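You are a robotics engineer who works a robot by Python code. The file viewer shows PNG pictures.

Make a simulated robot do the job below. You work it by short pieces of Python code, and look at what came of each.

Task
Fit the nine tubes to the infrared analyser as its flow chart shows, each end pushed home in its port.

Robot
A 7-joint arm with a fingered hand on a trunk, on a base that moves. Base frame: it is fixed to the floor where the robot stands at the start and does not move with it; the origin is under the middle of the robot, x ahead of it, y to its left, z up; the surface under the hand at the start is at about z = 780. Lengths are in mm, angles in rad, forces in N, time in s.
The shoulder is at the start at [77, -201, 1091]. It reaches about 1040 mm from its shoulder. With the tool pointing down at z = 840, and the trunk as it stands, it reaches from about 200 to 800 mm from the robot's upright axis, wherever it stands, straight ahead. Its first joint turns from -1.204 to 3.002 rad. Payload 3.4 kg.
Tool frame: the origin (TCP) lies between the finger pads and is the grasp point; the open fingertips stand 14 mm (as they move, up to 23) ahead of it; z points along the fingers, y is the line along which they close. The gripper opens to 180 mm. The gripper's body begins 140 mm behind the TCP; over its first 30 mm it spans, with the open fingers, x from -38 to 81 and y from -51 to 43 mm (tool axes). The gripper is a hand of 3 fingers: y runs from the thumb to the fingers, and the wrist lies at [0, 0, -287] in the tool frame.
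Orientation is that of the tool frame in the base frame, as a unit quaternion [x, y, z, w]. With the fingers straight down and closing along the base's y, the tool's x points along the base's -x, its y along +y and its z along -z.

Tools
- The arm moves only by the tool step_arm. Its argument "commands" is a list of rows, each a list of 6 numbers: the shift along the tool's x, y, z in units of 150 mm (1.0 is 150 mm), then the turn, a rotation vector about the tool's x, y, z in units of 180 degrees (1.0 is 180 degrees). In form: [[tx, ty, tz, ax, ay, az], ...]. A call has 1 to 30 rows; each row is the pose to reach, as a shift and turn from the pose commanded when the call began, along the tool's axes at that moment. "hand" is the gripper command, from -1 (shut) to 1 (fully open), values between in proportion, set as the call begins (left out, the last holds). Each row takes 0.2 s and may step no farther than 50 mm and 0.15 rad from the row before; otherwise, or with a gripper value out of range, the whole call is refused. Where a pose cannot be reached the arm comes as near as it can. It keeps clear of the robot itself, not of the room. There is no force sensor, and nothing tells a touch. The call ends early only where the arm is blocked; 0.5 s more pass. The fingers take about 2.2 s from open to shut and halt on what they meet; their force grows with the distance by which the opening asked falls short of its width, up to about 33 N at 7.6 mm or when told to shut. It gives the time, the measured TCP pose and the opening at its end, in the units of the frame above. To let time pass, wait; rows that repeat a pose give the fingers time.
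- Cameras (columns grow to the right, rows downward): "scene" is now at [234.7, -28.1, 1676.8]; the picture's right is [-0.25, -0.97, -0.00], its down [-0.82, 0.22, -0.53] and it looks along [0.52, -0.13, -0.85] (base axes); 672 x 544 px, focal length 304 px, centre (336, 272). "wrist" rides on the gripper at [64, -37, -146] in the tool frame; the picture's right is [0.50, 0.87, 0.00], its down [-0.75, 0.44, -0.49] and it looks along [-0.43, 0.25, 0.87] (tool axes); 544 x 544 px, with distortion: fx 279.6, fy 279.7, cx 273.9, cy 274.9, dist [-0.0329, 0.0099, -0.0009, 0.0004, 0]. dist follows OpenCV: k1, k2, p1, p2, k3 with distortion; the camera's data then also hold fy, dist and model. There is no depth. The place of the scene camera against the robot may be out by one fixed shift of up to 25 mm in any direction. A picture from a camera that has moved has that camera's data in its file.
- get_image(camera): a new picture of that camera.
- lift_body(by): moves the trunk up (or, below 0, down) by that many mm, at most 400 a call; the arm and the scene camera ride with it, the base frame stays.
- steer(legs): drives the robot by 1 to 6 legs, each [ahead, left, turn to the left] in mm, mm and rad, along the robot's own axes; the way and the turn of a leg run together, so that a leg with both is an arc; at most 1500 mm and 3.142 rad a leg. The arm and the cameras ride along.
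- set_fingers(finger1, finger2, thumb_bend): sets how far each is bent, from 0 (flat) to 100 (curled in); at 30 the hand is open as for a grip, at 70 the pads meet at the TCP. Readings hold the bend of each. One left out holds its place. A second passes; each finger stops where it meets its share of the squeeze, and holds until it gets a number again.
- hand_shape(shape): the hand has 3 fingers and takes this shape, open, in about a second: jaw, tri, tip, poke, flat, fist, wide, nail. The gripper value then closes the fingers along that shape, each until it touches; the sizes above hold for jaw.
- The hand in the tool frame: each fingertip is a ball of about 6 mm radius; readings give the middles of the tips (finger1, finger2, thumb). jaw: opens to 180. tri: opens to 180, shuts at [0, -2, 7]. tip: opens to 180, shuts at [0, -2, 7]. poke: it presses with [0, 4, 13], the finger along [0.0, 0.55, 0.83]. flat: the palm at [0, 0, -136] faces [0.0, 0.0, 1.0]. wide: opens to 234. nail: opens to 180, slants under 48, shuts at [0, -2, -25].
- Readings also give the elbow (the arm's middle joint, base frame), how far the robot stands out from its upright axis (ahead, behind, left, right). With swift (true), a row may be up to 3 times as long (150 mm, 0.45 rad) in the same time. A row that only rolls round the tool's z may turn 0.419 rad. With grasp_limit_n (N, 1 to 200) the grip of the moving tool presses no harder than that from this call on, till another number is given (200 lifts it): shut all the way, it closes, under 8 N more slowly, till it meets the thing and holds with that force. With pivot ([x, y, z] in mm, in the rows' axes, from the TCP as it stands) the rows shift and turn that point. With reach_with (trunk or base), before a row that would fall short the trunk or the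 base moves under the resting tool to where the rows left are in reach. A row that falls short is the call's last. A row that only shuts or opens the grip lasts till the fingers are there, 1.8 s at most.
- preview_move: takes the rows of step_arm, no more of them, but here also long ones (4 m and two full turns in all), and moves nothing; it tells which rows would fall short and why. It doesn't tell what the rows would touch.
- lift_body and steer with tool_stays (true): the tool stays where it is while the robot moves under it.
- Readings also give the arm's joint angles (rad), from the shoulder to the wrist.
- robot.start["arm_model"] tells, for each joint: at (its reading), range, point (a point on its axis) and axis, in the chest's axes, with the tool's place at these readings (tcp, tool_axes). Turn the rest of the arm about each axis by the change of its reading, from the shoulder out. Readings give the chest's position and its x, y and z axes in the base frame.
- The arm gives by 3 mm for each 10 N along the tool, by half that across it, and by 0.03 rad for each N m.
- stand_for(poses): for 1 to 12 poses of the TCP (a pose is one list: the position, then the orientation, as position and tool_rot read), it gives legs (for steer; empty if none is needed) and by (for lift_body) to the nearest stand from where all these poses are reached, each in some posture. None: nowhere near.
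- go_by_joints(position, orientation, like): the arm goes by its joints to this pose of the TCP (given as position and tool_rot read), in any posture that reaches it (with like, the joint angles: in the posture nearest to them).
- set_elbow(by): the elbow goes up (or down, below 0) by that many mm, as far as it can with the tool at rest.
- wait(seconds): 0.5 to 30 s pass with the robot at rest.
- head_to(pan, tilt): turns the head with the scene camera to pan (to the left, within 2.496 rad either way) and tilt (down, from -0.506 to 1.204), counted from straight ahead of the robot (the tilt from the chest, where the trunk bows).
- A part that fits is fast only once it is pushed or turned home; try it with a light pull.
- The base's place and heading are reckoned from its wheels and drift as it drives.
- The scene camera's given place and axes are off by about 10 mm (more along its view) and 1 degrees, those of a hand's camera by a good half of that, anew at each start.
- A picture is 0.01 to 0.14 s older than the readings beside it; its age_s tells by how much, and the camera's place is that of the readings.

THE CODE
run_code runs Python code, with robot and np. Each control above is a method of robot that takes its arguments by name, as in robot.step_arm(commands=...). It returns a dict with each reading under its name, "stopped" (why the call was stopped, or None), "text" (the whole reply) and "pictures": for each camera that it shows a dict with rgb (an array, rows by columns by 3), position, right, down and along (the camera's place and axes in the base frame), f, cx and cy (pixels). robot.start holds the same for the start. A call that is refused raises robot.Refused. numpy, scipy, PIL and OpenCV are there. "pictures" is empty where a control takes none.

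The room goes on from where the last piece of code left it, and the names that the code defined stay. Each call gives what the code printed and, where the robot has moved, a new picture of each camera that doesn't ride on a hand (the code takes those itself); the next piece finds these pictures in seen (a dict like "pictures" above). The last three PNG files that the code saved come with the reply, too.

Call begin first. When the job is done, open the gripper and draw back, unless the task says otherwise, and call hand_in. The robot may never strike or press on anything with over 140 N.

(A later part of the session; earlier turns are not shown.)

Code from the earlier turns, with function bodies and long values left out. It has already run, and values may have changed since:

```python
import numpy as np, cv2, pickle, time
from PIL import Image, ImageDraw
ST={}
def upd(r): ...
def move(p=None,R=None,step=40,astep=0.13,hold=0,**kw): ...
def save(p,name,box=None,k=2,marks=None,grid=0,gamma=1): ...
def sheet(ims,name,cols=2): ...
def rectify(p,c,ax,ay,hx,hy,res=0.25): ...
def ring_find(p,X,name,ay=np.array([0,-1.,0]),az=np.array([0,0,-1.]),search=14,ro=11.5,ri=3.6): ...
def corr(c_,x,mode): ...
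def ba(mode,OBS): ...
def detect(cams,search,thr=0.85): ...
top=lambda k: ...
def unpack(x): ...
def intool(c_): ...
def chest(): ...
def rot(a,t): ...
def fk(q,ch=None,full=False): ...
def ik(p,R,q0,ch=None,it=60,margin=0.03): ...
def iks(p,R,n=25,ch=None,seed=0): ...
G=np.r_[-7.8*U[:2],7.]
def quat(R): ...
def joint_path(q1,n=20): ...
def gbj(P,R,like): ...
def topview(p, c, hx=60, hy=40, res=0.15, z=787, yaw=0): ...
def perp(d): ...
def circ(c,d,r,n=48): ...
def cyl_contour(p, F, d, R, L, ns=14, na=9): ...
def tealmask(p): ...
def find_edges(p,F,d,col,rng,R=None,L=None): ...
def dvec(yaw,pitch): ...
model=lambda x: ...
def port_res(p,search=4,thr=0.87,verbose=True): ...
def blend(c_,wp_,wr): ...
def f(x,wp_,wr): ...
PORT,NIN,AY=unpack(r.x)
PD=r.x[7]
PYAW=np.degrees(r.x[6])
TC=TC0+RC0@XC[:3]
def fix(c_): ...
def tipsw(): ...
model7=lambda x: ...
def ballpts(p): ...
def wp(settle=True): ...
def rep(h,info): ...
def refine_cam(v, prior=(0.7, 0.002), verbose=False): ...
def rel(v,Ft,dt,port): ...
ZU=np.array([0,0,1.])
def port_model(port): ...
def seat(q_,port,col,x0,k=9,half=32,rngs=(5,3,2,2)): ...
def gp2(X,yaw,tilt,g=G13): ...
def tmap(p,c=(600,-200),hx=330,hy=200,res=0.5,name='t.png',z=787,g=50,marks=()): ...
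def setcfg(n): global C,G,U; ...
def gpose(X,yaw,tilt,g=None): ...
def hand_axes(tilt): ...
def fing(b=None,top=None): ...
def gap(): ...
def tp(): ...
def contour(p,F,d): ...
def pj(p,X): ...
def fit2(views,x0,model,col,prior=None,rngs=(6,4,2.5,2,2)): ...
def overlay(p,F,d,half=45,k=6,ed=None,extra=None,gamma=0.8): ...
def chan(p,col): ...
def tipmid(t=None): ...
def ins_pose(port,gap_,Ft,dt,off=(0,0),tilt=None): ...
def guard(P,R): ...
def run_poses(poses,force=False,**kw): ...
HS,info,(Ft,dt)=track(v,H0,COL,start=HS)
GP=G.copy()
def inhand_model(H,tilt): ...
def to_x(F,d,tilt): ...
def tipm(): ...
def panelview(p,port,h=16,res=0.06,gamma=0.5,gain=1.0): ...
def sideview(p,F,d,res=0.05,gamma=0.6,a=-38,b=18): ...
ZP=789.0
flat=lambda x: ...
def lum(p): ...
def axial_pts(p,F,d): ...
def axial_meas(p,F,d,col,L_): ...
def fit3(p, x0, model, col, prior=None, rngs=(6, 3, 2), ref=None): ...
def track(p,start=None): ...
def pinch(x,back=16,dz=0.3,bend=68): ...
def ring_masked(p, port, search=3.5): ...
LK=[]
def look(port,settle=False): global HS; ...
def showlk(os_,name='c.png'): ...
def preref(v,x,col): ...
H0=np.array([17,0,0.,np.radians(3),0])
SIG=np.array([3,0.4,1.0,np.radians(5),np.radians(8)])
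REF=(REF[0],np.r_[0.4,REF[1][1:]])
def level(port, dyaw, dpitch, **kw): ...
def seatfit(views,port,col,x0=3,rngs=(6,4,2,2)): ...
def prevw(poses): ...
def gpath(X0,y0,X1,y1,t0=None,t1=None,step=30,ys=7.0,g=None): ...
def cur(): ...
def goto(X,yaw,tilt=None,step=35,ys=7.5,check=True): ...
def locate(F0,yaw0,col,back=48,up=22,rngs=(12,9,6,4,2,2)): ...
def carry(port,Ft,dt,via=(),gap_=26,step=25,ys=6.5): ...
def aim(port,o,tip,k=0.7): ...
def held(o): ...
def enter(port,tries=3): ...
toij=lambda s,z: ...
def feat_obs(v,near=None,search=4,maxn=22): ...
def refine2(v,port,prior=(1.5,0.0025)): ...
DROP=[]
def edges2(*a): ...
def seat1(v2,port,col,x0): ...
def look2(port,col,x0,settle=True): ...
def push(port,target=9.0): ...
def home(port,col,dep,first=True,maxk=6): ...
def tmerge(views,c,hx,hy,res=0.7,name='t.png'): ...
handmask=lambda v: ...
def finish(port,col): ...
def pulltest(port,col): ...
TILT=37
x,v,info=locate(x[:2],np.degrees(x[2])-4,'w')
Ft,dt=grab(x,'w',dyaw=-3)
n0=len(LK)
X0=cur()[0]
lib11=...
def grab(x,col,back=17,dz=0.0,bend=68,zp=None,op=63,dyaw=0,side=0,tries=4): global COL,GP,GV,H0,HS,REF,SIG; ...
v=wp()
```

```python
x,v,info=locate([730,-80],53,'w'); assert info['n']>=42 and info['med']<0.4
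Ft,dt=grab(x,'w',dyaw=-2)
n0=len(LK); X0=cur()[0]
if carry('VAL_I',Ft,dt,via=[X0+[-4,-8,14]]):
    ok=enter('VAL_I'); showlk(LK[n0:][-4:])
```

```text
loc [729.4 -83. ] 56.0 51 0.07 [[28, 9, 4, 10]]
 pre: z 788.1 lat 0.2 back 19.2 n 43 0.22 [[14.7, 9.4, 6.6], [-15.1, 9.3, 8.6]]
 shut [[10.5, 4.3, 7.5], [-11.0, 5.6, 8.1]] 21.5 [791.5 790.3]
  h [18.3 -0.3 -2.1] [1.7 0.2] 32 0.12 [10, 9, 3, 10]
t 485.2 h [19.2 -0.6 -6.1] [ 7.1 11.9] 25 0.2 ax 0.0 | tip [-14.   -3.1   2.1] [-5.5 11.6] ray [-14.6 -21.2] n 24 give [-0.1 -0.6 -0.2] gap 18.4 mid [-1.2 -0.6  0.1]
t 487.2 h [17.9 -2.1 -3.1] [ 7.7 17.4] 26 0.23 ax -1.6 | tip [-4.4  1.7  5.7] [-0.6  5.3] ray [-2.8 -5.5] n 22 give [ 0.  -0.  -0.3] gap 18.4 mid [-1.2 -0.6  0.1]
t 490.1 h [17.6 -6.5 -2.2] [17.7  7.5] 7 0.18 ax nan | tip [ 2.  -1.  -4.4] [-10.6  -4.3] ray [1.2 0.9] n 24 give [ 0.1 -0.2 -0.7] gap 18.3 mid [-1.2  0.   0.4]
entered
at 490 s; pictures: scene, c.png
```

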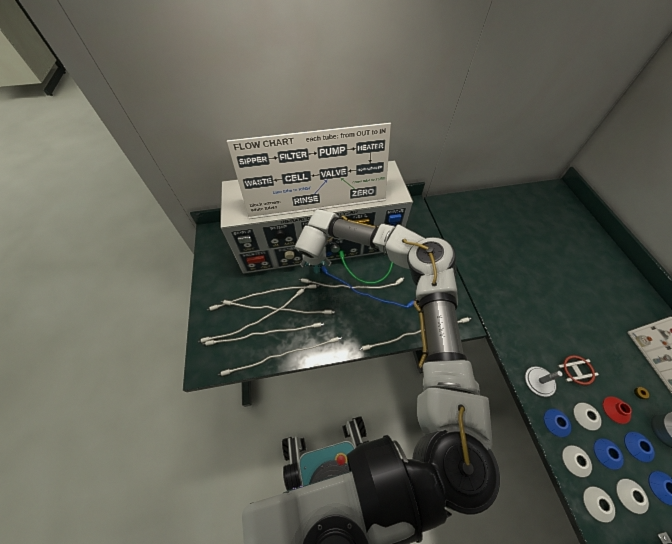

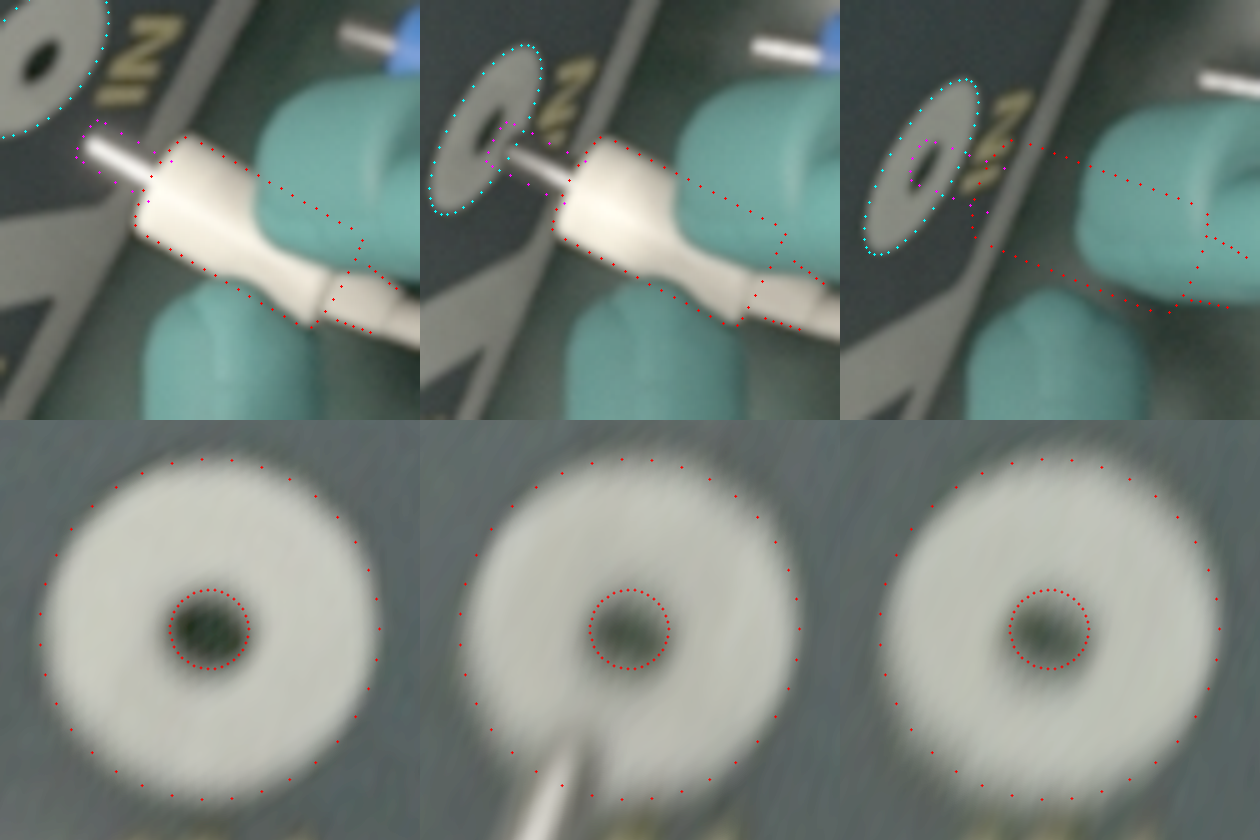

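```python
move(ST['cp']-NIN*45+ZU*15,step=15); fing(63); goto([660,-110,850],15); v=wp(); tmap(v,(690,-110),150,100,res=0.3)
```

```text
at 494 s; pictures: scene, t.png
```

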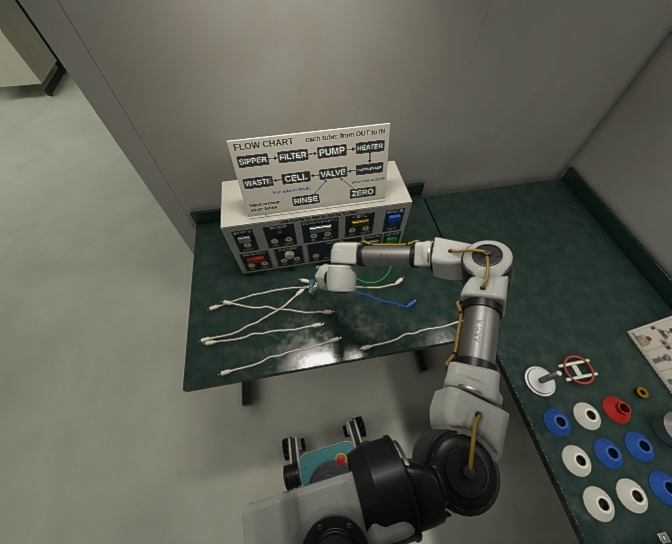

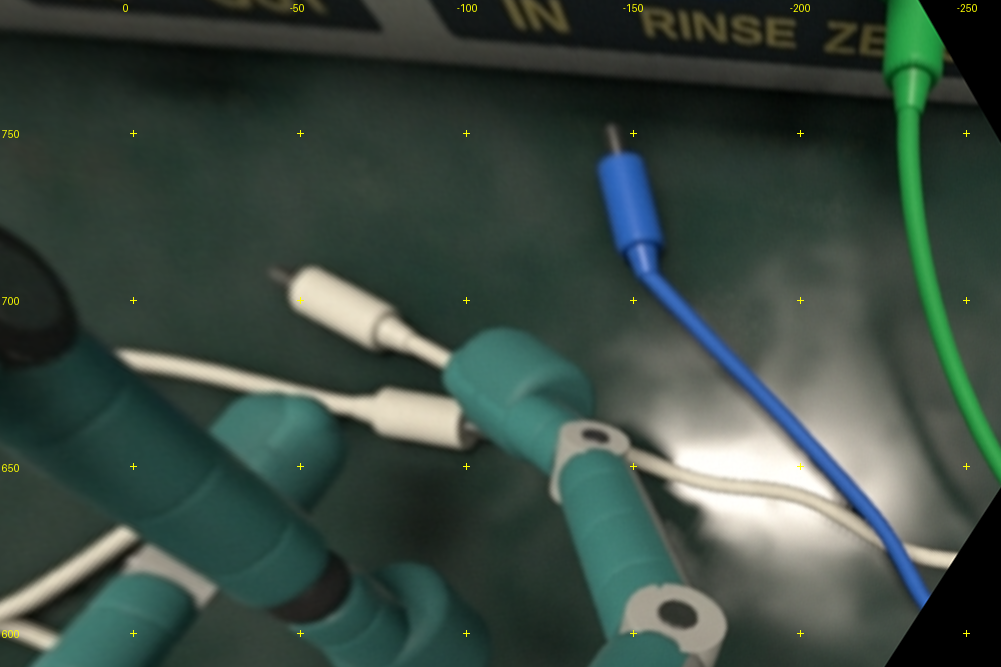

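```python
TILT=35
x,v,info=locate([703,-52],63,'w'); assert info['n']>=42 and info['med']<0.4
col='w'; back=18; zp=ZP; fl=flat
yaw=np.degrees(x[2]); d=dvec(x[2],0); X=np.array([x[0],x[1],zp])-back*d; lat=np.cross(ZU,d)
fing(64); move(*gpose(X+[0,0,18]-lat,yaw,TILT)); move(*gpose(X+[0,0,2.6]-lat,yaw,TILT),step=8)
fing(65); move(*gpose(X+[0,0,0.8],yaw,TILT)); v=wp()
xf,info=fit3(v,x,fl,col,rngs=(5,3,2,2)); REF=(info['res'][0],np.r_[0.4,np.clip(info['res'][1][1:],-1,1)])
tm=v['tp']+v['tR']@tipm(); Fw,dw=fl(xf); off=(Fw-tm)@lat; print('pre',tm[2],off,ST['r']['fingertips'][:2])
COL=col; SIG=np.array([4,0.5,2.0,np.radians(5),np.radians(8)]); VS=[]
def state(tag):
    global GP,HS,H0
    g=wp(); GP=tipm(); H0=np.array([back+1.,0,0,0,0]); m=inhand_model(None,TILT)
    HS,info=fit3(intool(g),H0,m,COL,prior=lambda x:(x-H0)/SIG*0.4,ref=REF,rngs=(9,6,4,2,2)); Fh,dh=m(HS)
    print(tag,'h',HS[:3].round(1),np.degrees(HS[3:]).round(1),info['n'],round(info['med'],2),'gap',round(gap(),1),ST['r']['fingertips'][:2],'tipz',(g['tp']+g['tR']@GP)[2].round(1),'plug z',(g['tp']+g['tR']@(Fh-dh*HS[0]))[2].round(1))
    VS.append(overlay(intool(g),Fh,dh,half=42,k=5)); return Fh,dh
move(ST['cp']+lat*off*0.7); fing(66); state('66')
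move(*gpose(X+lat*off*0.7+[0,0,-1.3],yaw,TILT)); state('low')
fing(67); state('67')
move(ST['cp']+ZU*7,step=3.5); state('up')
fing(68); Ft,dt=state('68')
move(ST['cp']+ZU*30,step=8); Ft,dt=state('up37')
sheet(VS,'c.png',3)
```

```text
loc [703.4 -53.8] 63.3 51 0.09 [[28, 9, 4, 10]]
pre 788.4894747987986 -1.7708558261149916 [[15.0, 8.2, 7.2], [-14.6, 8.4, 7.2]]
66 h [18.2 -0.4 -1.1] [-1.7 -0.1] 39 0.17 gap 26.0 [[13.4, 7.7, 6.8], [-12.6, 7.8, 7.4]] tipz 788.8 plug z 787.7
low h [18.  -0.   0.7] [-1.7 -0.4] 36 0.09 gap 24.3 [[11.9, 7.8, 9.0], [-12.4, 8.6, 8.2]] tipz 786.2 plug z 786.8
67 h [19.  -0.1 -2.2] [-5.   1.7] 35 0.15 gap 23.0 [[8.3, 9.1, 6.6], [-14.6, 7.8, 5.5]] tipz 787.6 plug z 785.4
up h [17.7 -0.5 -0.7] [-2.6  1.3] 37 0.12 gap 24.7 [[10.1, 8.9, 6.2], [-14.6, 7.8, 5.5]] tipz 794.3 plug z 793.7
68 h [17.8 -0.3 -2. ] [-8.5  1. ] 35 0.17 gap 21.2 [[10.4, 7.3, 8.2], [-10.7, 5.4, 9.2]] tipz 793.1 plug z 791.1
up37 h [17.6 -0.5 -1.2] [-8.3  2.9] 34 0.2 gap 21.2 [[10.4, 7.3, 8.2], [-10.7, 5.4, 9.2]] tipz 822.8 plug z 821.7
at 514 s; pictures: scene, c.png
```

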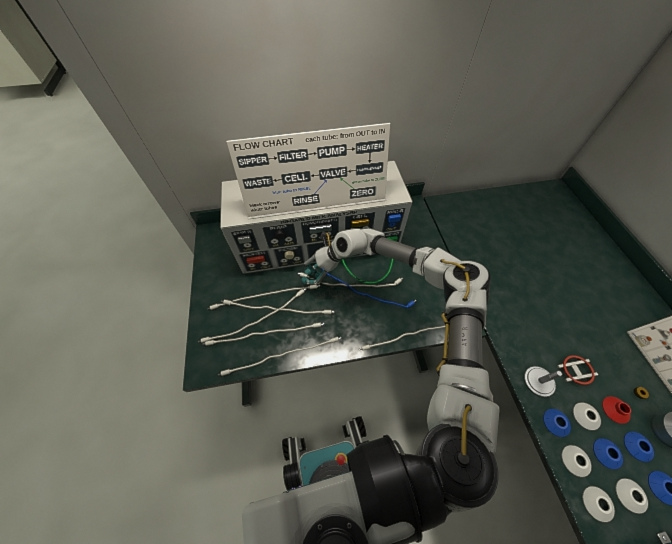

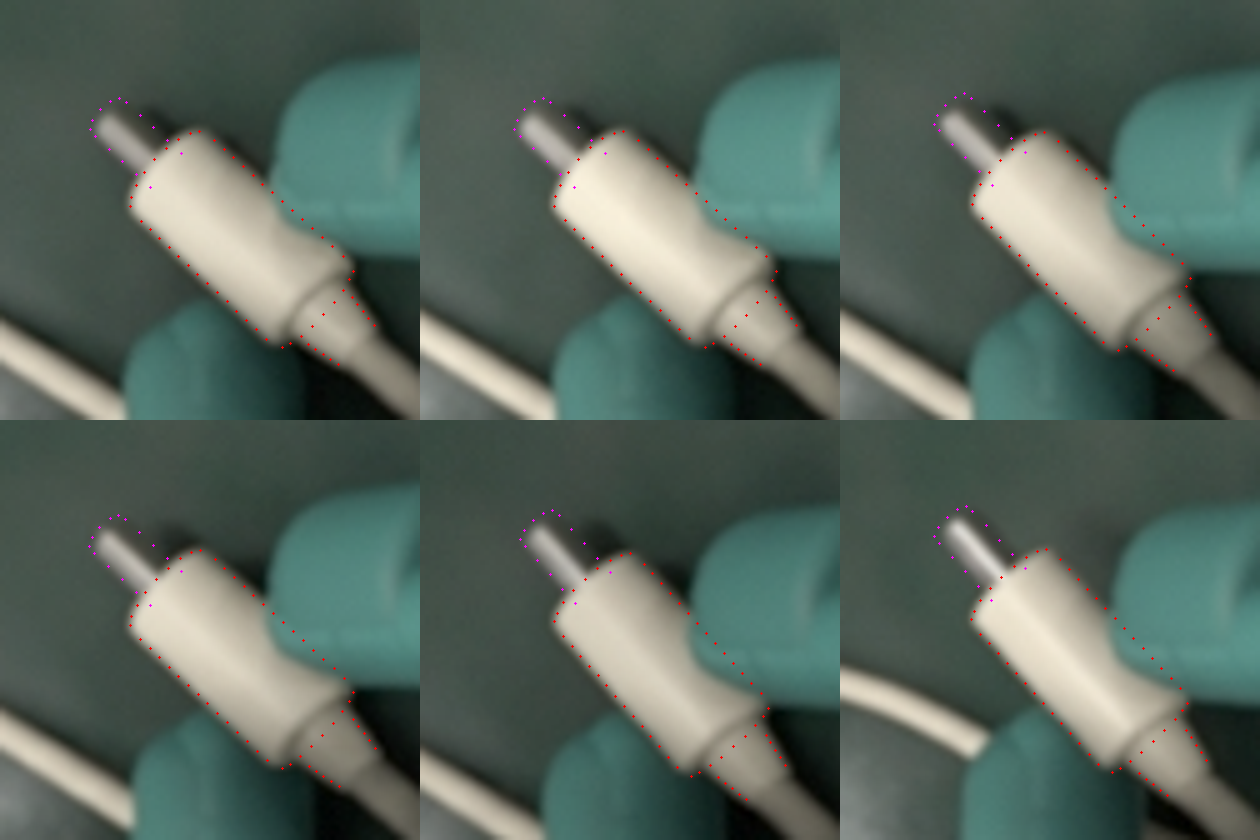

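```python
VS=[]; X0,y0,_=cur()
P,R=ins_pose('VAL_I',45,Ft,dt); Xe=P+R@G; ye=PYAW+8.3
for k in (1,2,3):
    goto(X0+(Xe-X0)*k/3,y0+(ye-y0)*k/3,step=20,ys=6); Ft,dt=state('c%d'%k)
    if gap()<19 or HS[2]<-4: break
sheet(VS,'c.png',3)
```

```text
c1 h [18.6 -0.6 -1.2] [-8.5  3.2] 34 0.2 gap 22.3 [[10.5, 9.7, 7.9], [-11.3, 5.0, 8.3]] tipz 826.3 plug z 825.1
c2 h [19.1 -0.3 -1.8] [-8.9  4.9] 32 0.19 gap 22.1 [[10.5, 9.7, 7.9], [-11.2, 5.3, 7.7]] tipz 828.7 plug z 826.9
c3 h [18.6 -0.9 -0.6] [-7.6  5.4] 34 0.23 gap 22.1 [[10.5, 9.7, 7.9], [-11.2, 5.3, 7.7]] tipz 831.8 plug z 831.2
at 520 s; pictures: scene, c.png
```

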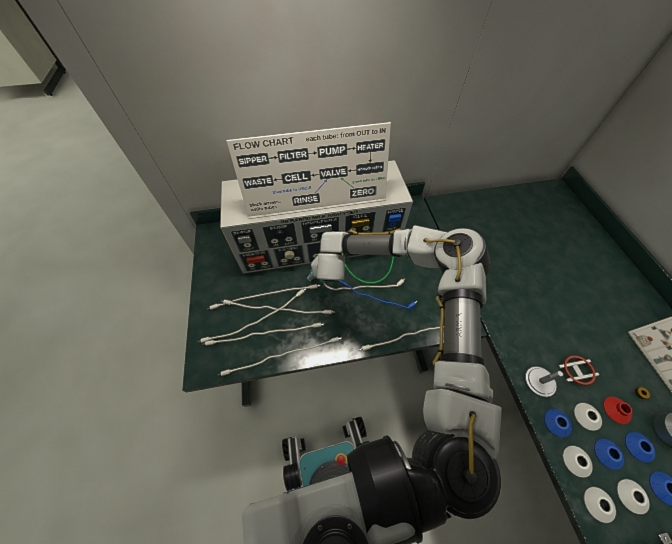

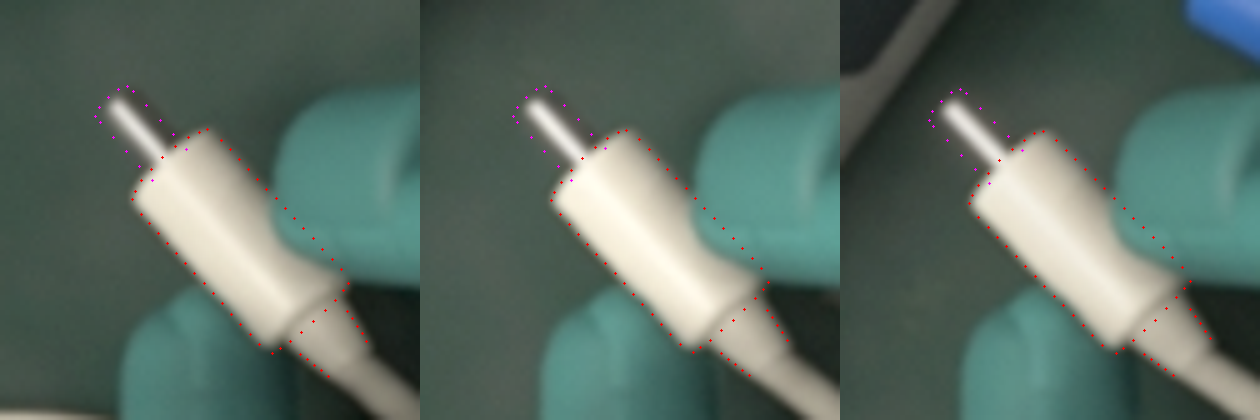

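```python
lib12=r'''
def track(p,near=False):
    global GP,HS
    A=hand_axes(TILT); m0=inhand_model(None,TILT); Fo,do=m0(HS)
    GP=tipm(); m=inhand_model(None,TILT); st=to_x(Fo,do,TILT)
    if near:
        pr=st; sg=np.array([4,0.3,0.6,np.radians(1.5),np.radians(2.5)]); ref=(REF[0],np.r_[np.nan,REF[1][1:]]); w=0.6
    else:
        pr=np.array([st[0],-0.3,np.clip(st[2],-3,1)*0.7,st[3],st[4]]); sg=np.array([4,0.4,1.2,np.radians(4),np.radians(7)]); ref=REF; w=0.4
    h,info=fit3(intool(p),st,m,COL,prior=lambda x:(x-pr)/sg*w,ref=ref,rngs=(4,3,2,2) if near else (7,4,2,2))
    return h,info,m(h)
def look(port,settle=True,near=False):
    global HS
    v=wp(settle); HS,info,(Ft,dt)=track(v,near); v2,n=refine2(v,port); e,ang=rel(v2,Ft,dt,port)
    ec,_=rel(dict(tp=ST['cp'],tR=ST['cR']),Ft,dt,port)
    tipw=v2['tp']+v2['tR']@(Ft+12*dt); rd=tipw-v2['position']; rd=np.array([rd@NIN,rd@AY,rd[2]]); hit=(e-rd*e[0]/rd[0])[1:]
    print('  h',HS[:3].round(1),np.degrees(HS[3:]).round(1),info['n'],round(info['med'],2),'ax',info['ax'][0].round(1),'| tip',e.round(1),ang.round(1),'n',n,'give',(e-ec).round(1),'open',round(gap(),1))
    o=dict(v=v2,Ft=Ft,dt=dt,e=e,ang=ang,info=info,hit=hit,give=e-ec,port=port); LK.append(o); return o
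def held(o): return o['info']['n']>=16 and gap()>18.7 and HS[0]>12 and abs(HS[4])<np.radians(22) and HS[2]>-5.2
def enter(port,tries=3,first=True):
    if first:
        o=look(port)
        if not held(o): print('not held'); return False
        move(*aim(port,o,-10,k=0.5),step=6,astep=0.08); o=look(port)
        if not held(o): print('not held'); return False
        move(*aim(port,o,-3.5),step=4,astep=0.08); o=look(port,near=True); e=o['e']
    else: o=LK[-1]; e=np.r_[o['e'][0],0,0]
    for t in range(tries):
        if not held(o): print('not held'); return False
        move(ST['cp']-AY*e[1]-ZU*e[2]+NIN*(-1.5-e[0]),step=3)
        move(ST['cp']+NIN*4.3,step=1.5); o=look(port,near=True)
        if not held(o): print('not held'); return False
        if o['e'][0]>1.8: print('entered'); return True
        hit=np.clip(o['hit']-[0.3,0.8],-3,3); print('stalled; correcting by',-hit.round(1))
        move(ST['cp']-NIN*6.3,step=3); move(ST['cp']-AY*hit[0]-ZU*hit[1]); o=look(port,near=True); e=np.r_[o['e'][0],0,0]
    return False
def push(port,target=9.0):
    o=LK[-1]; dep=o['e'][0]; a=o['ang']
    if abs(a[1])>1.5 or abs(a[0])>1.5: move(*level(port,-np.clip(a[0],-4,4),-np.clip(a[1],-5,5)),astep=0.04)
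    h0=HS[0]
    for it in range(4):
        if dep>=target-0.9: break
        st=min(3,target-dep); move(ST['cp']+NIN*st,step=1.5); DROP[:]=[1] if dep+st>5 else []
        try: o=look(port,near=True)
        finally: DROP[:]=[]
        adv=o['e'][0]-dep; dep=o['e'][0]
        if adv<0.4*st or HS[0]<h0-2.5 or gap()<18: print('push stalled at',round(dep,1)); break
    return dep
'''
open('lib12.py','w').write(lib12); exec(lib12)
n0=len(LK)
move(*ins_pose('VAL_I',26,Ft,dt),step=8,astep=0.06)
ok=enter('VAL_I'); showlk(LK[n0:][-4:])
```

```text
h [18.6 -0.7 -0.5] [-5.1 10. ] 34 0.2 ax 0.0 | tip [-14.3  -1.3   2.3] [-2.6  4.5] n 24 give [-0.2 -0.1  0.1] open 21.2
  h [17.7 -0.3 -1.6] [-5.1 10. ] 0 9 ax nan | tip [-10.1  -0.8   0.1] [0. 0.] n 23 give [-0.3 -0.6 -0.5] open 14.3
not held
at 525 s; pictures: scene, c.png
```

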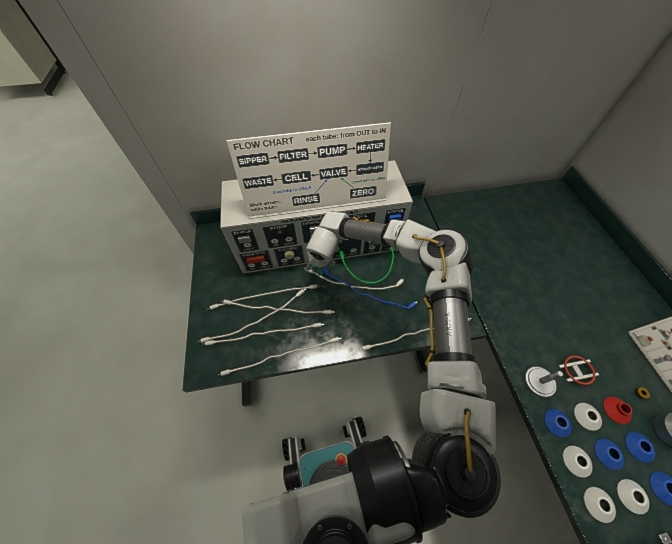

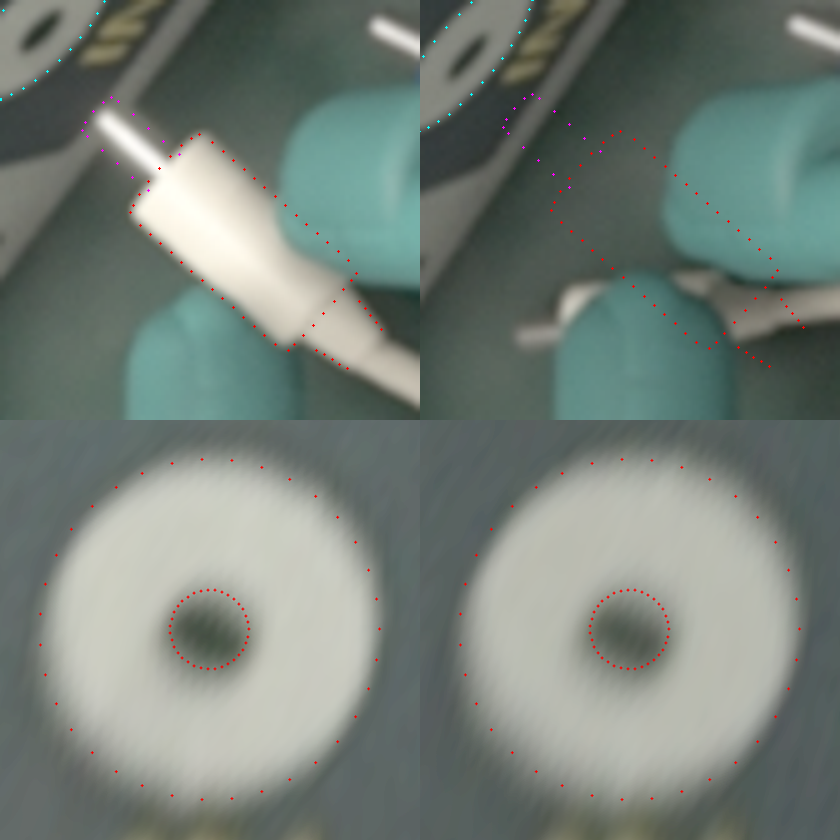

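```python
move(ST['cp']-NIN*45+ZU*15,step=15); fing(63); goto([660,-120,850],15); v=wp(); tmap(v,(690,-110),150,100,res=0.3)
```

```text
at 530 s; pictures: scene, t.png
```

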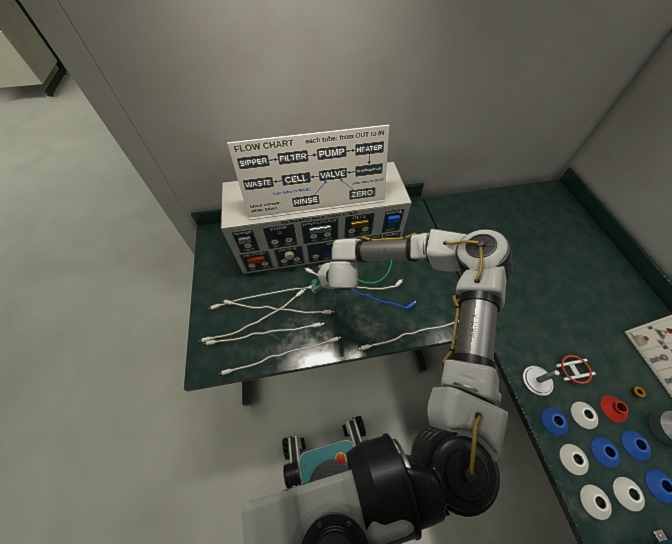

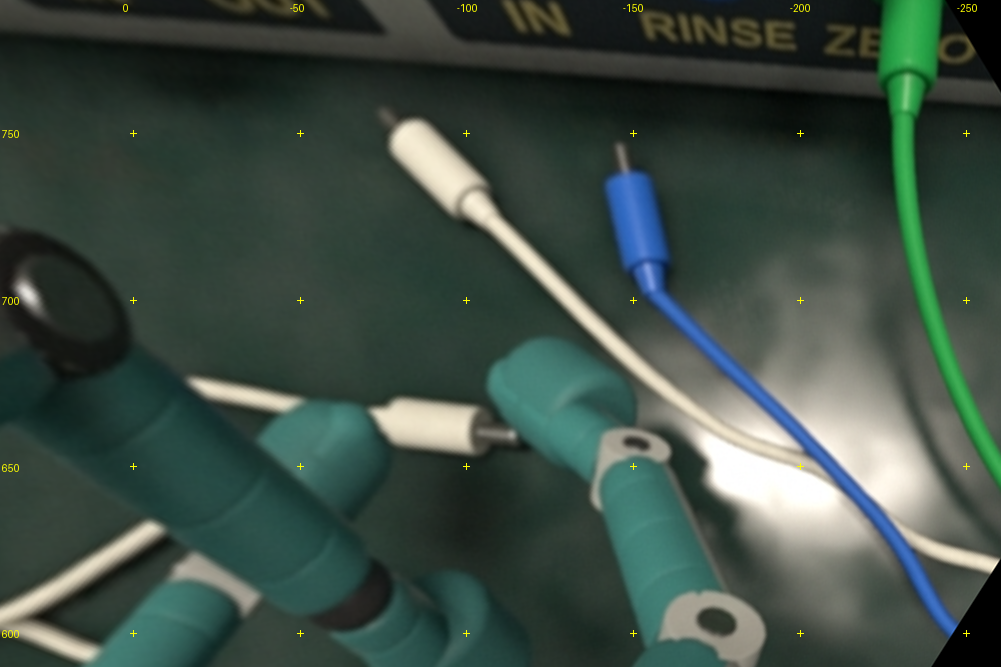

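```python
lib13=r'''
def state(tag,new=False):
    global GP,HS
    g=wp()
    if new: GP=tipm(); HS=np.array([BACK+0.5,0,0,0,0])
    HS,info,(Fh,dh)=track(g)
    print(tag,'h',HS[:3].round(1),np.degrees(HS[3:]).round(1),info['n'],round(info['med'],2),'open',round(gap(),1),ST['r']['fingertips'][:2],'tipz',(g['tp']+g['tR']@GP)[2].round(1),'plugz',(g['tp']+g['tR']@(Fh-dh*HS[0]))[2].round(1))
    VS.append((g,Fh,dh,info)); return Fh,dh
def showvs(n=6): sheet([overlay(intool(g),Fh,dh,half=42,k=4.5) for g,Fh,dh,_ in VS[-n:]],'c.png',min(n,4))
def straddle(x,col,back=18,op=63,dyaw=0,side=0,zp=None,first=True):
    global REF,COL,BACK
    zp=ZP if zp is None else zp; COL=col; BACK=back
    fl=lambda x:(np.array([x[0],x[1],zp]),dvec(x[2],0))
    yaw=np.degrees(x[2])+dyaw; d=dvec(x[2],0); X=np.array([x[0],x[1],zp])-back*d; lat=np.cross(ZU,d)
    if first:
        if abs(ST['r']['bend'][0]-op)>0.5 or abs(ST['r']['bend'][1]-op)>0.5: fing(op)
        move(*gpose(X+[0,0,18]+lat*side,yaw,TILT))
    move(*gpose(X+[0,0,3.0]+lat*side,yaw,TILT),step=8)
    fing(65); move(*gpose(X+[0,0,0.8],yaw,TILT)); v=wp()
    xf,info=fit3(v,x,fl,col,rngs=(5,3,2,2)); REF=(info['res'][0],np.r_[0.4,np.clip(info['res'][1][1:],-1,1)])
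    tm=v['tp']+v['tR']@tipm(); Fw,dw=fl(xf); lat=np.cross(ZU,dw); off=(Fw-tm)@lat; bk=(Fw-tm)@dw
    print(' pre: z',round(tm[2],1),'lat',round(off,1),'back',round(bk,1),'n',info['n'],round(info['med'],2))
    if info['n']<26 or abs(off)>3.5:
        overlay(v,Fw,dw).save('loc.png'); raise Exception('plug not seen between the tips')
    return X+lat*(off+0.3)*0.6,yaw,xf
'''
open('lib13.py','w').write(lib13); exec(lib13)
TILT=37; VS=[]
x,v,info=locate([747,-84],40,'w'); assert info['n']>=42 and info['med']<0.4
P,R=gpose(np.r_[x[:2],789]-18*dvec(x[2],0),np.degrees(x[2])-5,TILT); print('cam to panel',PD-(P+R@TC)@NIN); assert PD-(P+R@TC)@NIN>21
X,yaw,xf=straddle(x,'w',dyaw=-5)
move(*gpose(X+[0,0,-0.9],yaw,TILT)); fing(67); state('67',True)
move(ST['cp']+ZU*10-NIN*3,step=5); Ft,dt=state('up')
if VS[-1][3]['n']>20:
    X0,y0,_=cur(); P,R=ins_pose('VAL_I',40,Ft,dt); Xe=P+R@G; ye=PYAW-np.degrees(HS[3])
    for k in (1,2):
        goto(X0+(Xe-X0)*k/2,y0+(ye-y0)*k/2,step=12,ys=4); Ft,dt=state('c%d'%k)
showvs(4)
```

```text
loc [748.  -83.1] 45.1 51 0.13 [[28, 9, 4, 10]]
cam to panel 28.06484913038571
 pre: z 788.2 lat -1.1 back 18.1 n 41 0.18
67 h [16.6 -0.2  0.5] [ 3.  -0.9] 34 0.1 open 23.3 [[8.9, 9.6, 5.9], [-14.4, 9.3, 5.0]] tipz 787.0 plugz 787.6
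up h [16.7 -0.2  0.8] [ 8.9 -0.2] 33 0.11 open 22.8 [[8.9, 9.6, 5.9], [-13.7, 12.4, 5.3]] tipz 795.2 plugz 796.0
c1 h [16.8 -0.3  0.4] [12.8  3.2] 34 0.14 open 23.0 [[8.9, 9.6, 5.9], [-13.9, 12.7, 4.8]] tipz 812.9 plugz 813.3
c2 h [17.1 -0.4 -0.7] [15.7  7. ] 30 0.13 open 23.0 [[8.8, 9.3, 4.9], [-13.9, 12.7, 4.8]] tipz 829.9 plugz 829.2
at 546 s; pictures: scene, c.png
```

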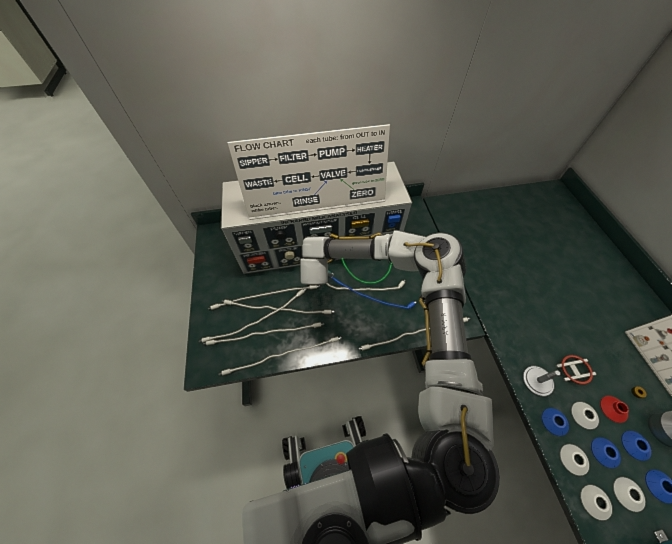

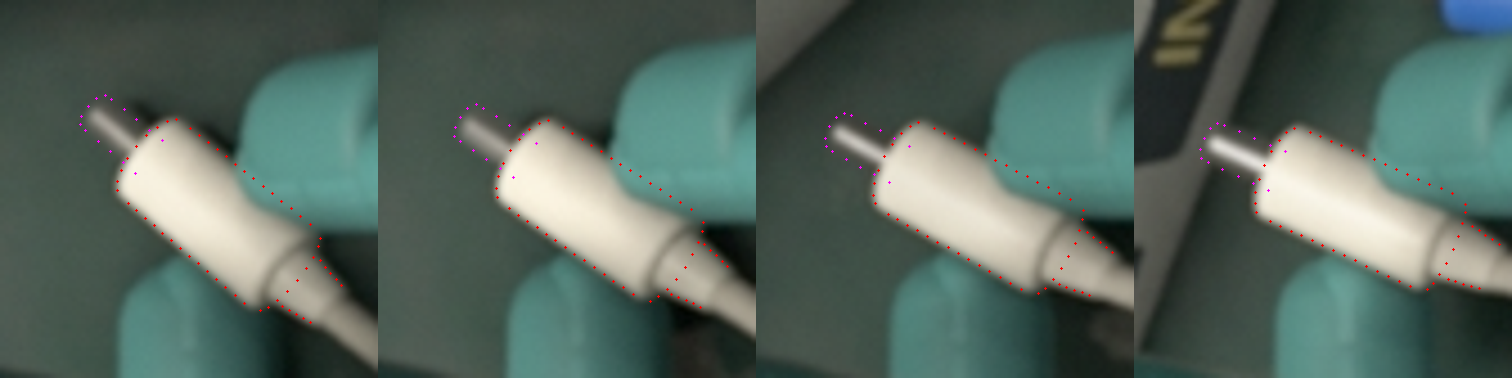

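```python
n0=len(LK)
move(*ins_pose('VAL_I',24,Ft,dt),step=8,astep=0.06)
ok=enter('VAL_I'); showlk(LK[n0:][-4:])
```

```text
h [17.1 -0.6 -0.6] [17.4 12.3] 29 0.21 ax -0.0 | tip [-12.3  -0.7   2.3] [-1.6  5.3] n 26 give [-0.  -0.2 -0.5] open 23.0
  h [17.1 -0.6 -0.7] [18.5 14. ] 26 0.23 ax 0.1 | tip [-10.   -0.9   0.3] [-1.2  1.6] n 25 give [ 0.1 -0.4 -0.7] open 23.0
  h [17.  -0.6 -0.8] [19.4 14.5] 27 0.14 ax 0.1 | tip [-3.7 -0.9  0.8] [-0.9  0.6] n 23 give [-0.  -0.8  0.1] open 23.0
  h [17.5 -0.9 -0.5] [21.6 14.6] 26 0.12 ax -3.6 | tip [ 2.2  0.  -0.8] [-3.   0.7] n 17 give [-0.3  0.4 -0.8] open 23.5
entered
at 554 s; pictures: scene, c.png
```

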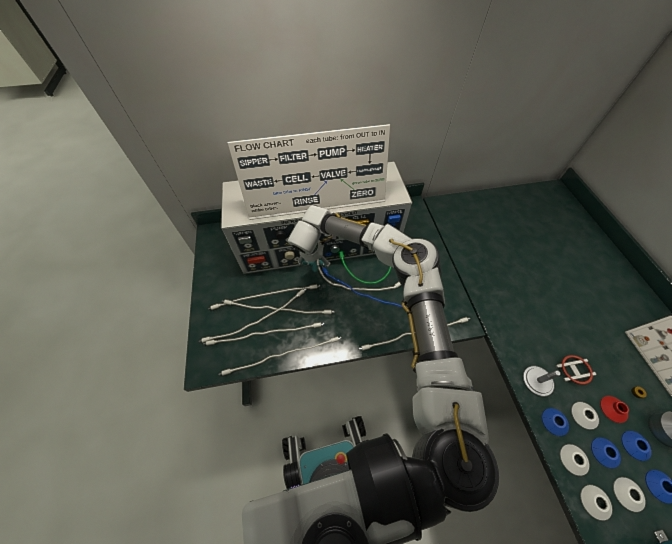

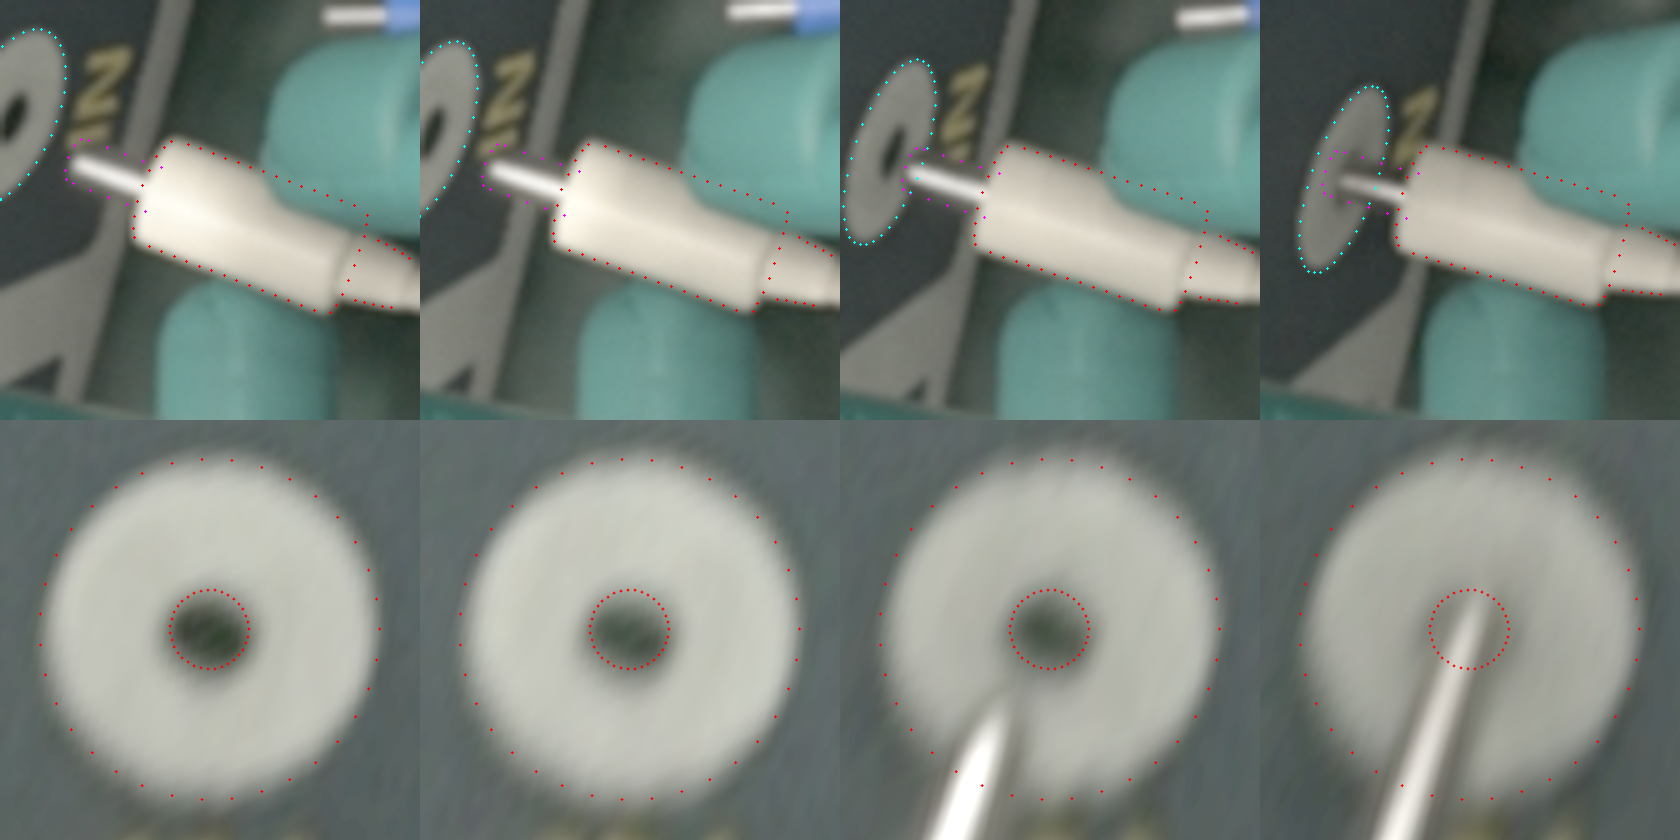

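```python
import inspect
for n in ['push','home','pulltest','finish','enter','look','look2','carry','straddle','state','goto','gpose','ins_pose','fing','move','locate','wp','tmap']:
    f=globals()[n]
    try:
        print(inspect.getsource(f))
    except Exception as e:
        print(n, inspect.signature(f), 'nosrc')
print(cur(), gap())
```

```text
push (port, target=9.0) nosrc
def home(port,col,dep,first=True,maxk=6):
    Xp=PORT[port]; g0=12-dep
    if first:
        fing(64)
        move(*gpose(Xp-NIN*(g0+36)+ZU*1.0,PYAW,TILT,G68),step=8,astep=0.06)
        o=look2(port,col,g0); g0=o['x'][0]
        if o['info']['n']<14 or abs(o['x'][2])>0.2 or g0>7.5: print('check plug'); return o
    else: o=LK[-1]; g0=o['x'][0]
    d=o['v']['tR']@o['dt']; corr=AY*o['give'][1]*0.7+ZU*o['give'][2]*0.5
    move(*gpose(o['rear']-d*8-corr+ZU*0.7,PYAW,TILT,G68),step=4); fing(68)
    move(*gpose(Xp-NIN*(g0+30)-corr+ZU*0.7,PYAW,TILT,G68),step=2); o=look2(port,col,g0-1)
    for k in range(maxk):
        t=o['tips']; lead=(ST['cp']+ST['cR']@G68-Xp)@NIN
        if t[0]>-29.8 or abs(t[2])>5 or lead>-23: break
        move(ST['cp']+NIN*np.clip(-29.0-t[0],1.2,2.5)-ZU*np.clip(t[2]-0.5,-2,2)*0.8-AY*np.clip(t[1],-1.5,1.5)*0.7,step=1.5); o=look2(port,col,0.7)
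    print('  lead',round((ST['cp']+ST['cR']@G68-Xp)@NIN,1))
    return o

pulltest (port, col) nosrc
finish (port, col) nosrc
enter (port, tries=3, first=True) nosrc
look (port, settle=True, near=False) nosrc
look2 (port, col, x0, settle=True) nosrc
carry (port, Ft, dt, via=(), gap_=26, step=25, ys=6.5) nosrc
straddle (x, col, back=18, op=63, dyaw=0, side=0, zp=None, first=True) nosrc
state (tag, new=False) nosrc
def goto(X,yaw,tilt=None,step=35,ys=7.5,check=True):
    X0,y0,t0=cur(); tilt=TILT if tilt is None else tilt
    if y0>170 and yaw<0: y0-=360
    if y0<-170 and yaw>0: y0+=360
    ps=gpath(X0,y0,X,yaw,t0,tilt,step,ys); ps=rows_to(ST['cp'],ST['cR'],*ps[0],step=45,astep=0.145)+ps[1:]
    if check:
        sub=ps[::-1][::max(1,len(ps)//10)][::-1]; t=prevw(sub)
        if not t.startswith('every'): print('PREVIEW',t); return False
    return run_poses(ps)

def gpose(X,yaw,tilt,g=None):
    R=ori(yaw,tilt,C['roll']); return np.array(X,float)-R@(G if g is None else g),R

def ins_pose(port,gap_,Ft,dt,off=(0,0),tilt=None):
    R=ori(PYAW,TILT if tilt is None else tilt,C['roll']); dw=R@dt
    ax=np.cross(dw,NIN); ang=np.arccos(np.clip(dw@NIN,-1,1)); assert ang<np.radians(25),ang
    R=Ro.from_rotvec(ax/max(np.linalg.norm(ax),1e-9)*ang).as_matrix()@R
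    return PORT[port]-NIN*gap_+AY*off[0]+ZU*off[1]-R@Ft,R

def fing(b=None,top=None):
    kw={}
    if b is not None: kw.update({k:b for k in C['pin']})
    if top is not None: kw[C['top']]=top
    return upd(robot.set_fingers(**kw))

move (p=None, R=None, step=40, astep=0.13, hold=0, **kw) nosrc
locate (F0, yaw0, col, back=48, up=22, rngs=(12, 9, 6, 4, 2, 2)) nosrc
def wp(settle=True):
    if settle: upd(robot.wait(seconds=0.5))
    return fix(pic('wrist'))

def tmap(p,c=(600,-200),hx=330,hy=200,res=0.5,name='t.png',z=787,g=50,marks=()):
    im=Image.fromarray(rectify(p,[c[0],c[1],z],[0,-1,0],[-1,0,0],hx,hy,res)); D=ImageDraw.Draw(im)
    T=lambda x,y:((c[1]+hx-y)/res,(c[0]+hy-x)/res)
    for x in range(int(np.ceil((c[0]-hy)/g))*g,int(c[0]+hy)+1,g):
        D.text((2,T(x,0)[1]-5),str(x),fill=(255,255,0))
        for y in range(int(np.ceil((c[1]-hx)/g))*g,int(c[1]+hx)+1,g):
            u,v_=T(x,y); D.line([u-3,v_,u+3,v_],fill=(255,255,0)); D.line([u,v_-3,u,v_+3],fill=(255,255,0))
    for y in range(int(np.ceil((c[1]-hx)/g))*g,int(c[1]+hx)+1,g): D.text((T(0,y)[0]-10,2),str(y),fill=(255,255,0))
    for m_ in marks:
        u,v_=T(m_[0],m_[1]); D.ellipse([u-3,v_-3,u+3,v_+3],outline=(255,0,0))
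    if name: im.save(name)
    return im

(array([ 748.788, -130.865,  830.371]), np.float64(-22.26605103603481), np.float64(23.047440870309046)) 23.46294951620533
at 554 s; pictures: none, as the robot has not moved
```

```python
n0=len(LK)
r=push('VAL_I')
print(type(r))
showlk(LK[n0:][-4:])
v=wp(False); save(v,'w.png') if False else Image.fromarray(v['rgb']).save('w.png')
```

```text
h [11.3  4.  -0.1] [21.6 14.6] 0 9 ax nan | tip [ 5.4 -0.7 -1. ] [ 0.  -0.1] n 18 give [-0.1 -0.5 -1. ] open 22.2
push stalled at 5.4
<class 'numpy.float64'>
at 556 s; pictures: scene, c.png, w.png
```

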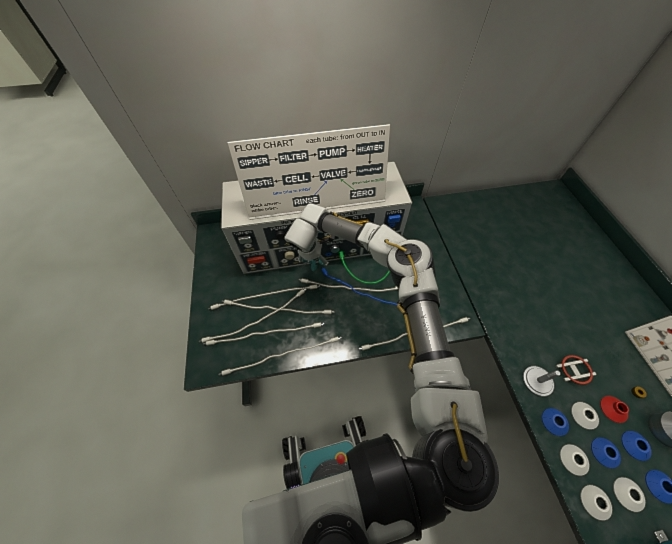

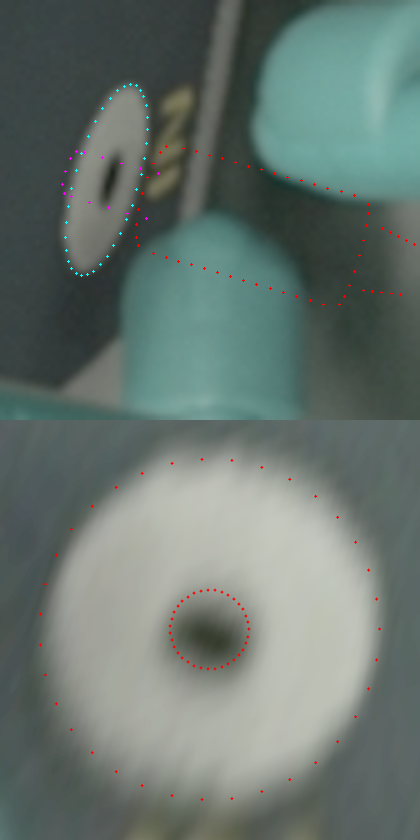

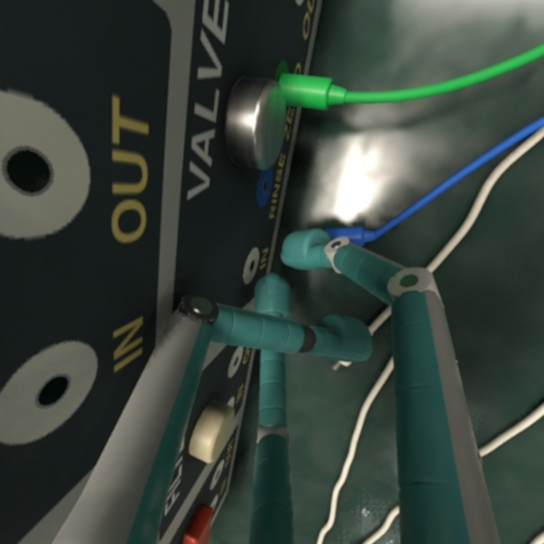

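```python
import types
move(ST['cp']-NIN*50+ZU*10,step=20)
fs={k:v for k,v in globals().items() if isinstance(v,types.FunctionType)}
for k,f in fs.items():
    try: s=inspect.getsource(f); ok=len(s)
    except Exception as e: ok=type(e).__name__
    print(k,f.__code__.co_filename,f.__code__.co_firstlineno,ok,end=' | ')
```

```text
at 558 s; pictures: scene
```

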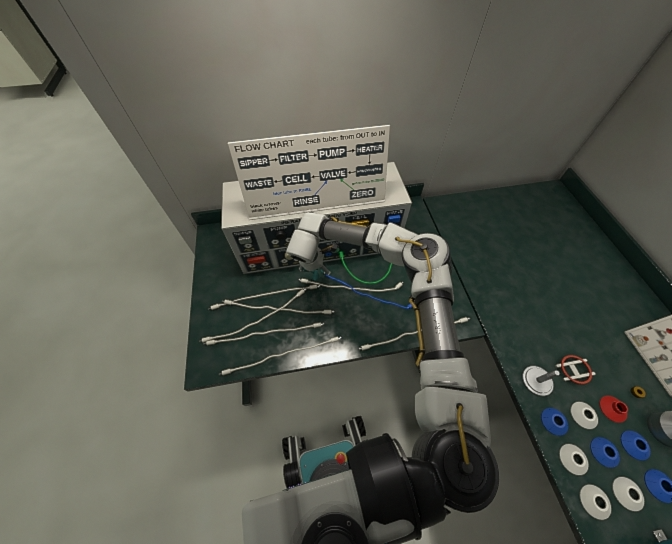

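```python
TILT=35
goto([600,-130,930],0)
v=wp(); tmap(v,(620,-150),300,170,0.5)
for b in (55,60,63,65,67):
    upd(robot.set_fingers(finger1=b,finger2=b,thumb_bend=b)); print(b,ST['r']['fingertips'],ST['r']['grip_width'])
ims=[save(wp(),None,k=1)]
upd(robot.hand_shape(shape='tri')); print(ST['r']['fingertips'],ST['r']['grip_width'],ST['r']['bend'])
for h in (-0.3,-0.5,-0.6,-0.7,-0.8,-0.9,-1):
    upd(robot.step_arm(commands=[[0]*6],hand=h,grasp_limit_n=200)); print(h,ST['r']['fingertips'],ST['r']['grip_width'],ST['r']['bend'])
    if h==-0.8: ims.append(save(wp(),None,k=1))
sheet(ims,'c.png',2)
```

```text
55 [[35.7, 19.9, 7.5], [-33.5, 19.8, 7.0], [-0.5, -32.1, 8.6]] 47.4
60 [[25.4, 14.8, 7.5], [-25.7, 14.9, 7.1], [-0.2, -29.8, 8.2]] 35.8
63 [[18.8, 11.5, 7.8], [-19.6, 10.6, 7.4], [0.4, -22.2, 7.4]] 23.5
65 [[16.8, 8.7, 6.6], [-15.3, 9.4, 6.8], [0.3, -17.7, 7.6]] 15.3
67 [[12.1, 6.9, 7.1], [-10.9, 7.9, 6.9], [-0.3, -13.2, 6.6]] 8.4
[[82.9, 47.8, 7.4], [-83.3, 48.1, 8.5], [0.3, -96.3, 8.3]] 179.6 [30.0, 30.0, 29.0]
-0.3 [[32.1, 19.6, 6.8], [-32.4, 19.5, 6.8], [0.3, -37.7, 7.1]] 62.5 [56.0, 56.0, 56.0]
-0.5 [[24.6, 13.8, 7.9], [-25.7, 13.8, 8.8], [0.5, -28.5, 7.0]] 44.0 [60.0, 60.0, 60.0]
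-0.6 [[19.8, 11.6, 7.0], [-20.5, 12.7, 7.1], [0.1, -23.8, 6.9]] 35.2 [62.0, 62.0, 62.0]
-0.7 [[16.8, 9.2, 7.3], [-16.5, 10.0, 7.8], [0.3, -20.1, 7.4]] 25.3 [64.0, 64.0, 64.0]
-0.8 [[5.9, 3.7, 5.0], [-6.2, 2.3, 5.1], [0.8, -9.3, 5.5]] 14.6 [70.0, 70.0, 67.0]
-0.9 [[8.8, 4.7, 7.8], [-9.3, 5.9, 7.5], [0.6, -10.7, 6.9]] 9.6 [68.0, 68.0, 68.0]
-1 [[3.2, 3.6, 7.7], [-4.1, 3.3, 7.3], [-0.1, -2.3, 5.5]] 0.0 [71.0, 70.0, 72.0]
at 575 s; pictures: scene, t.png, c.png
```

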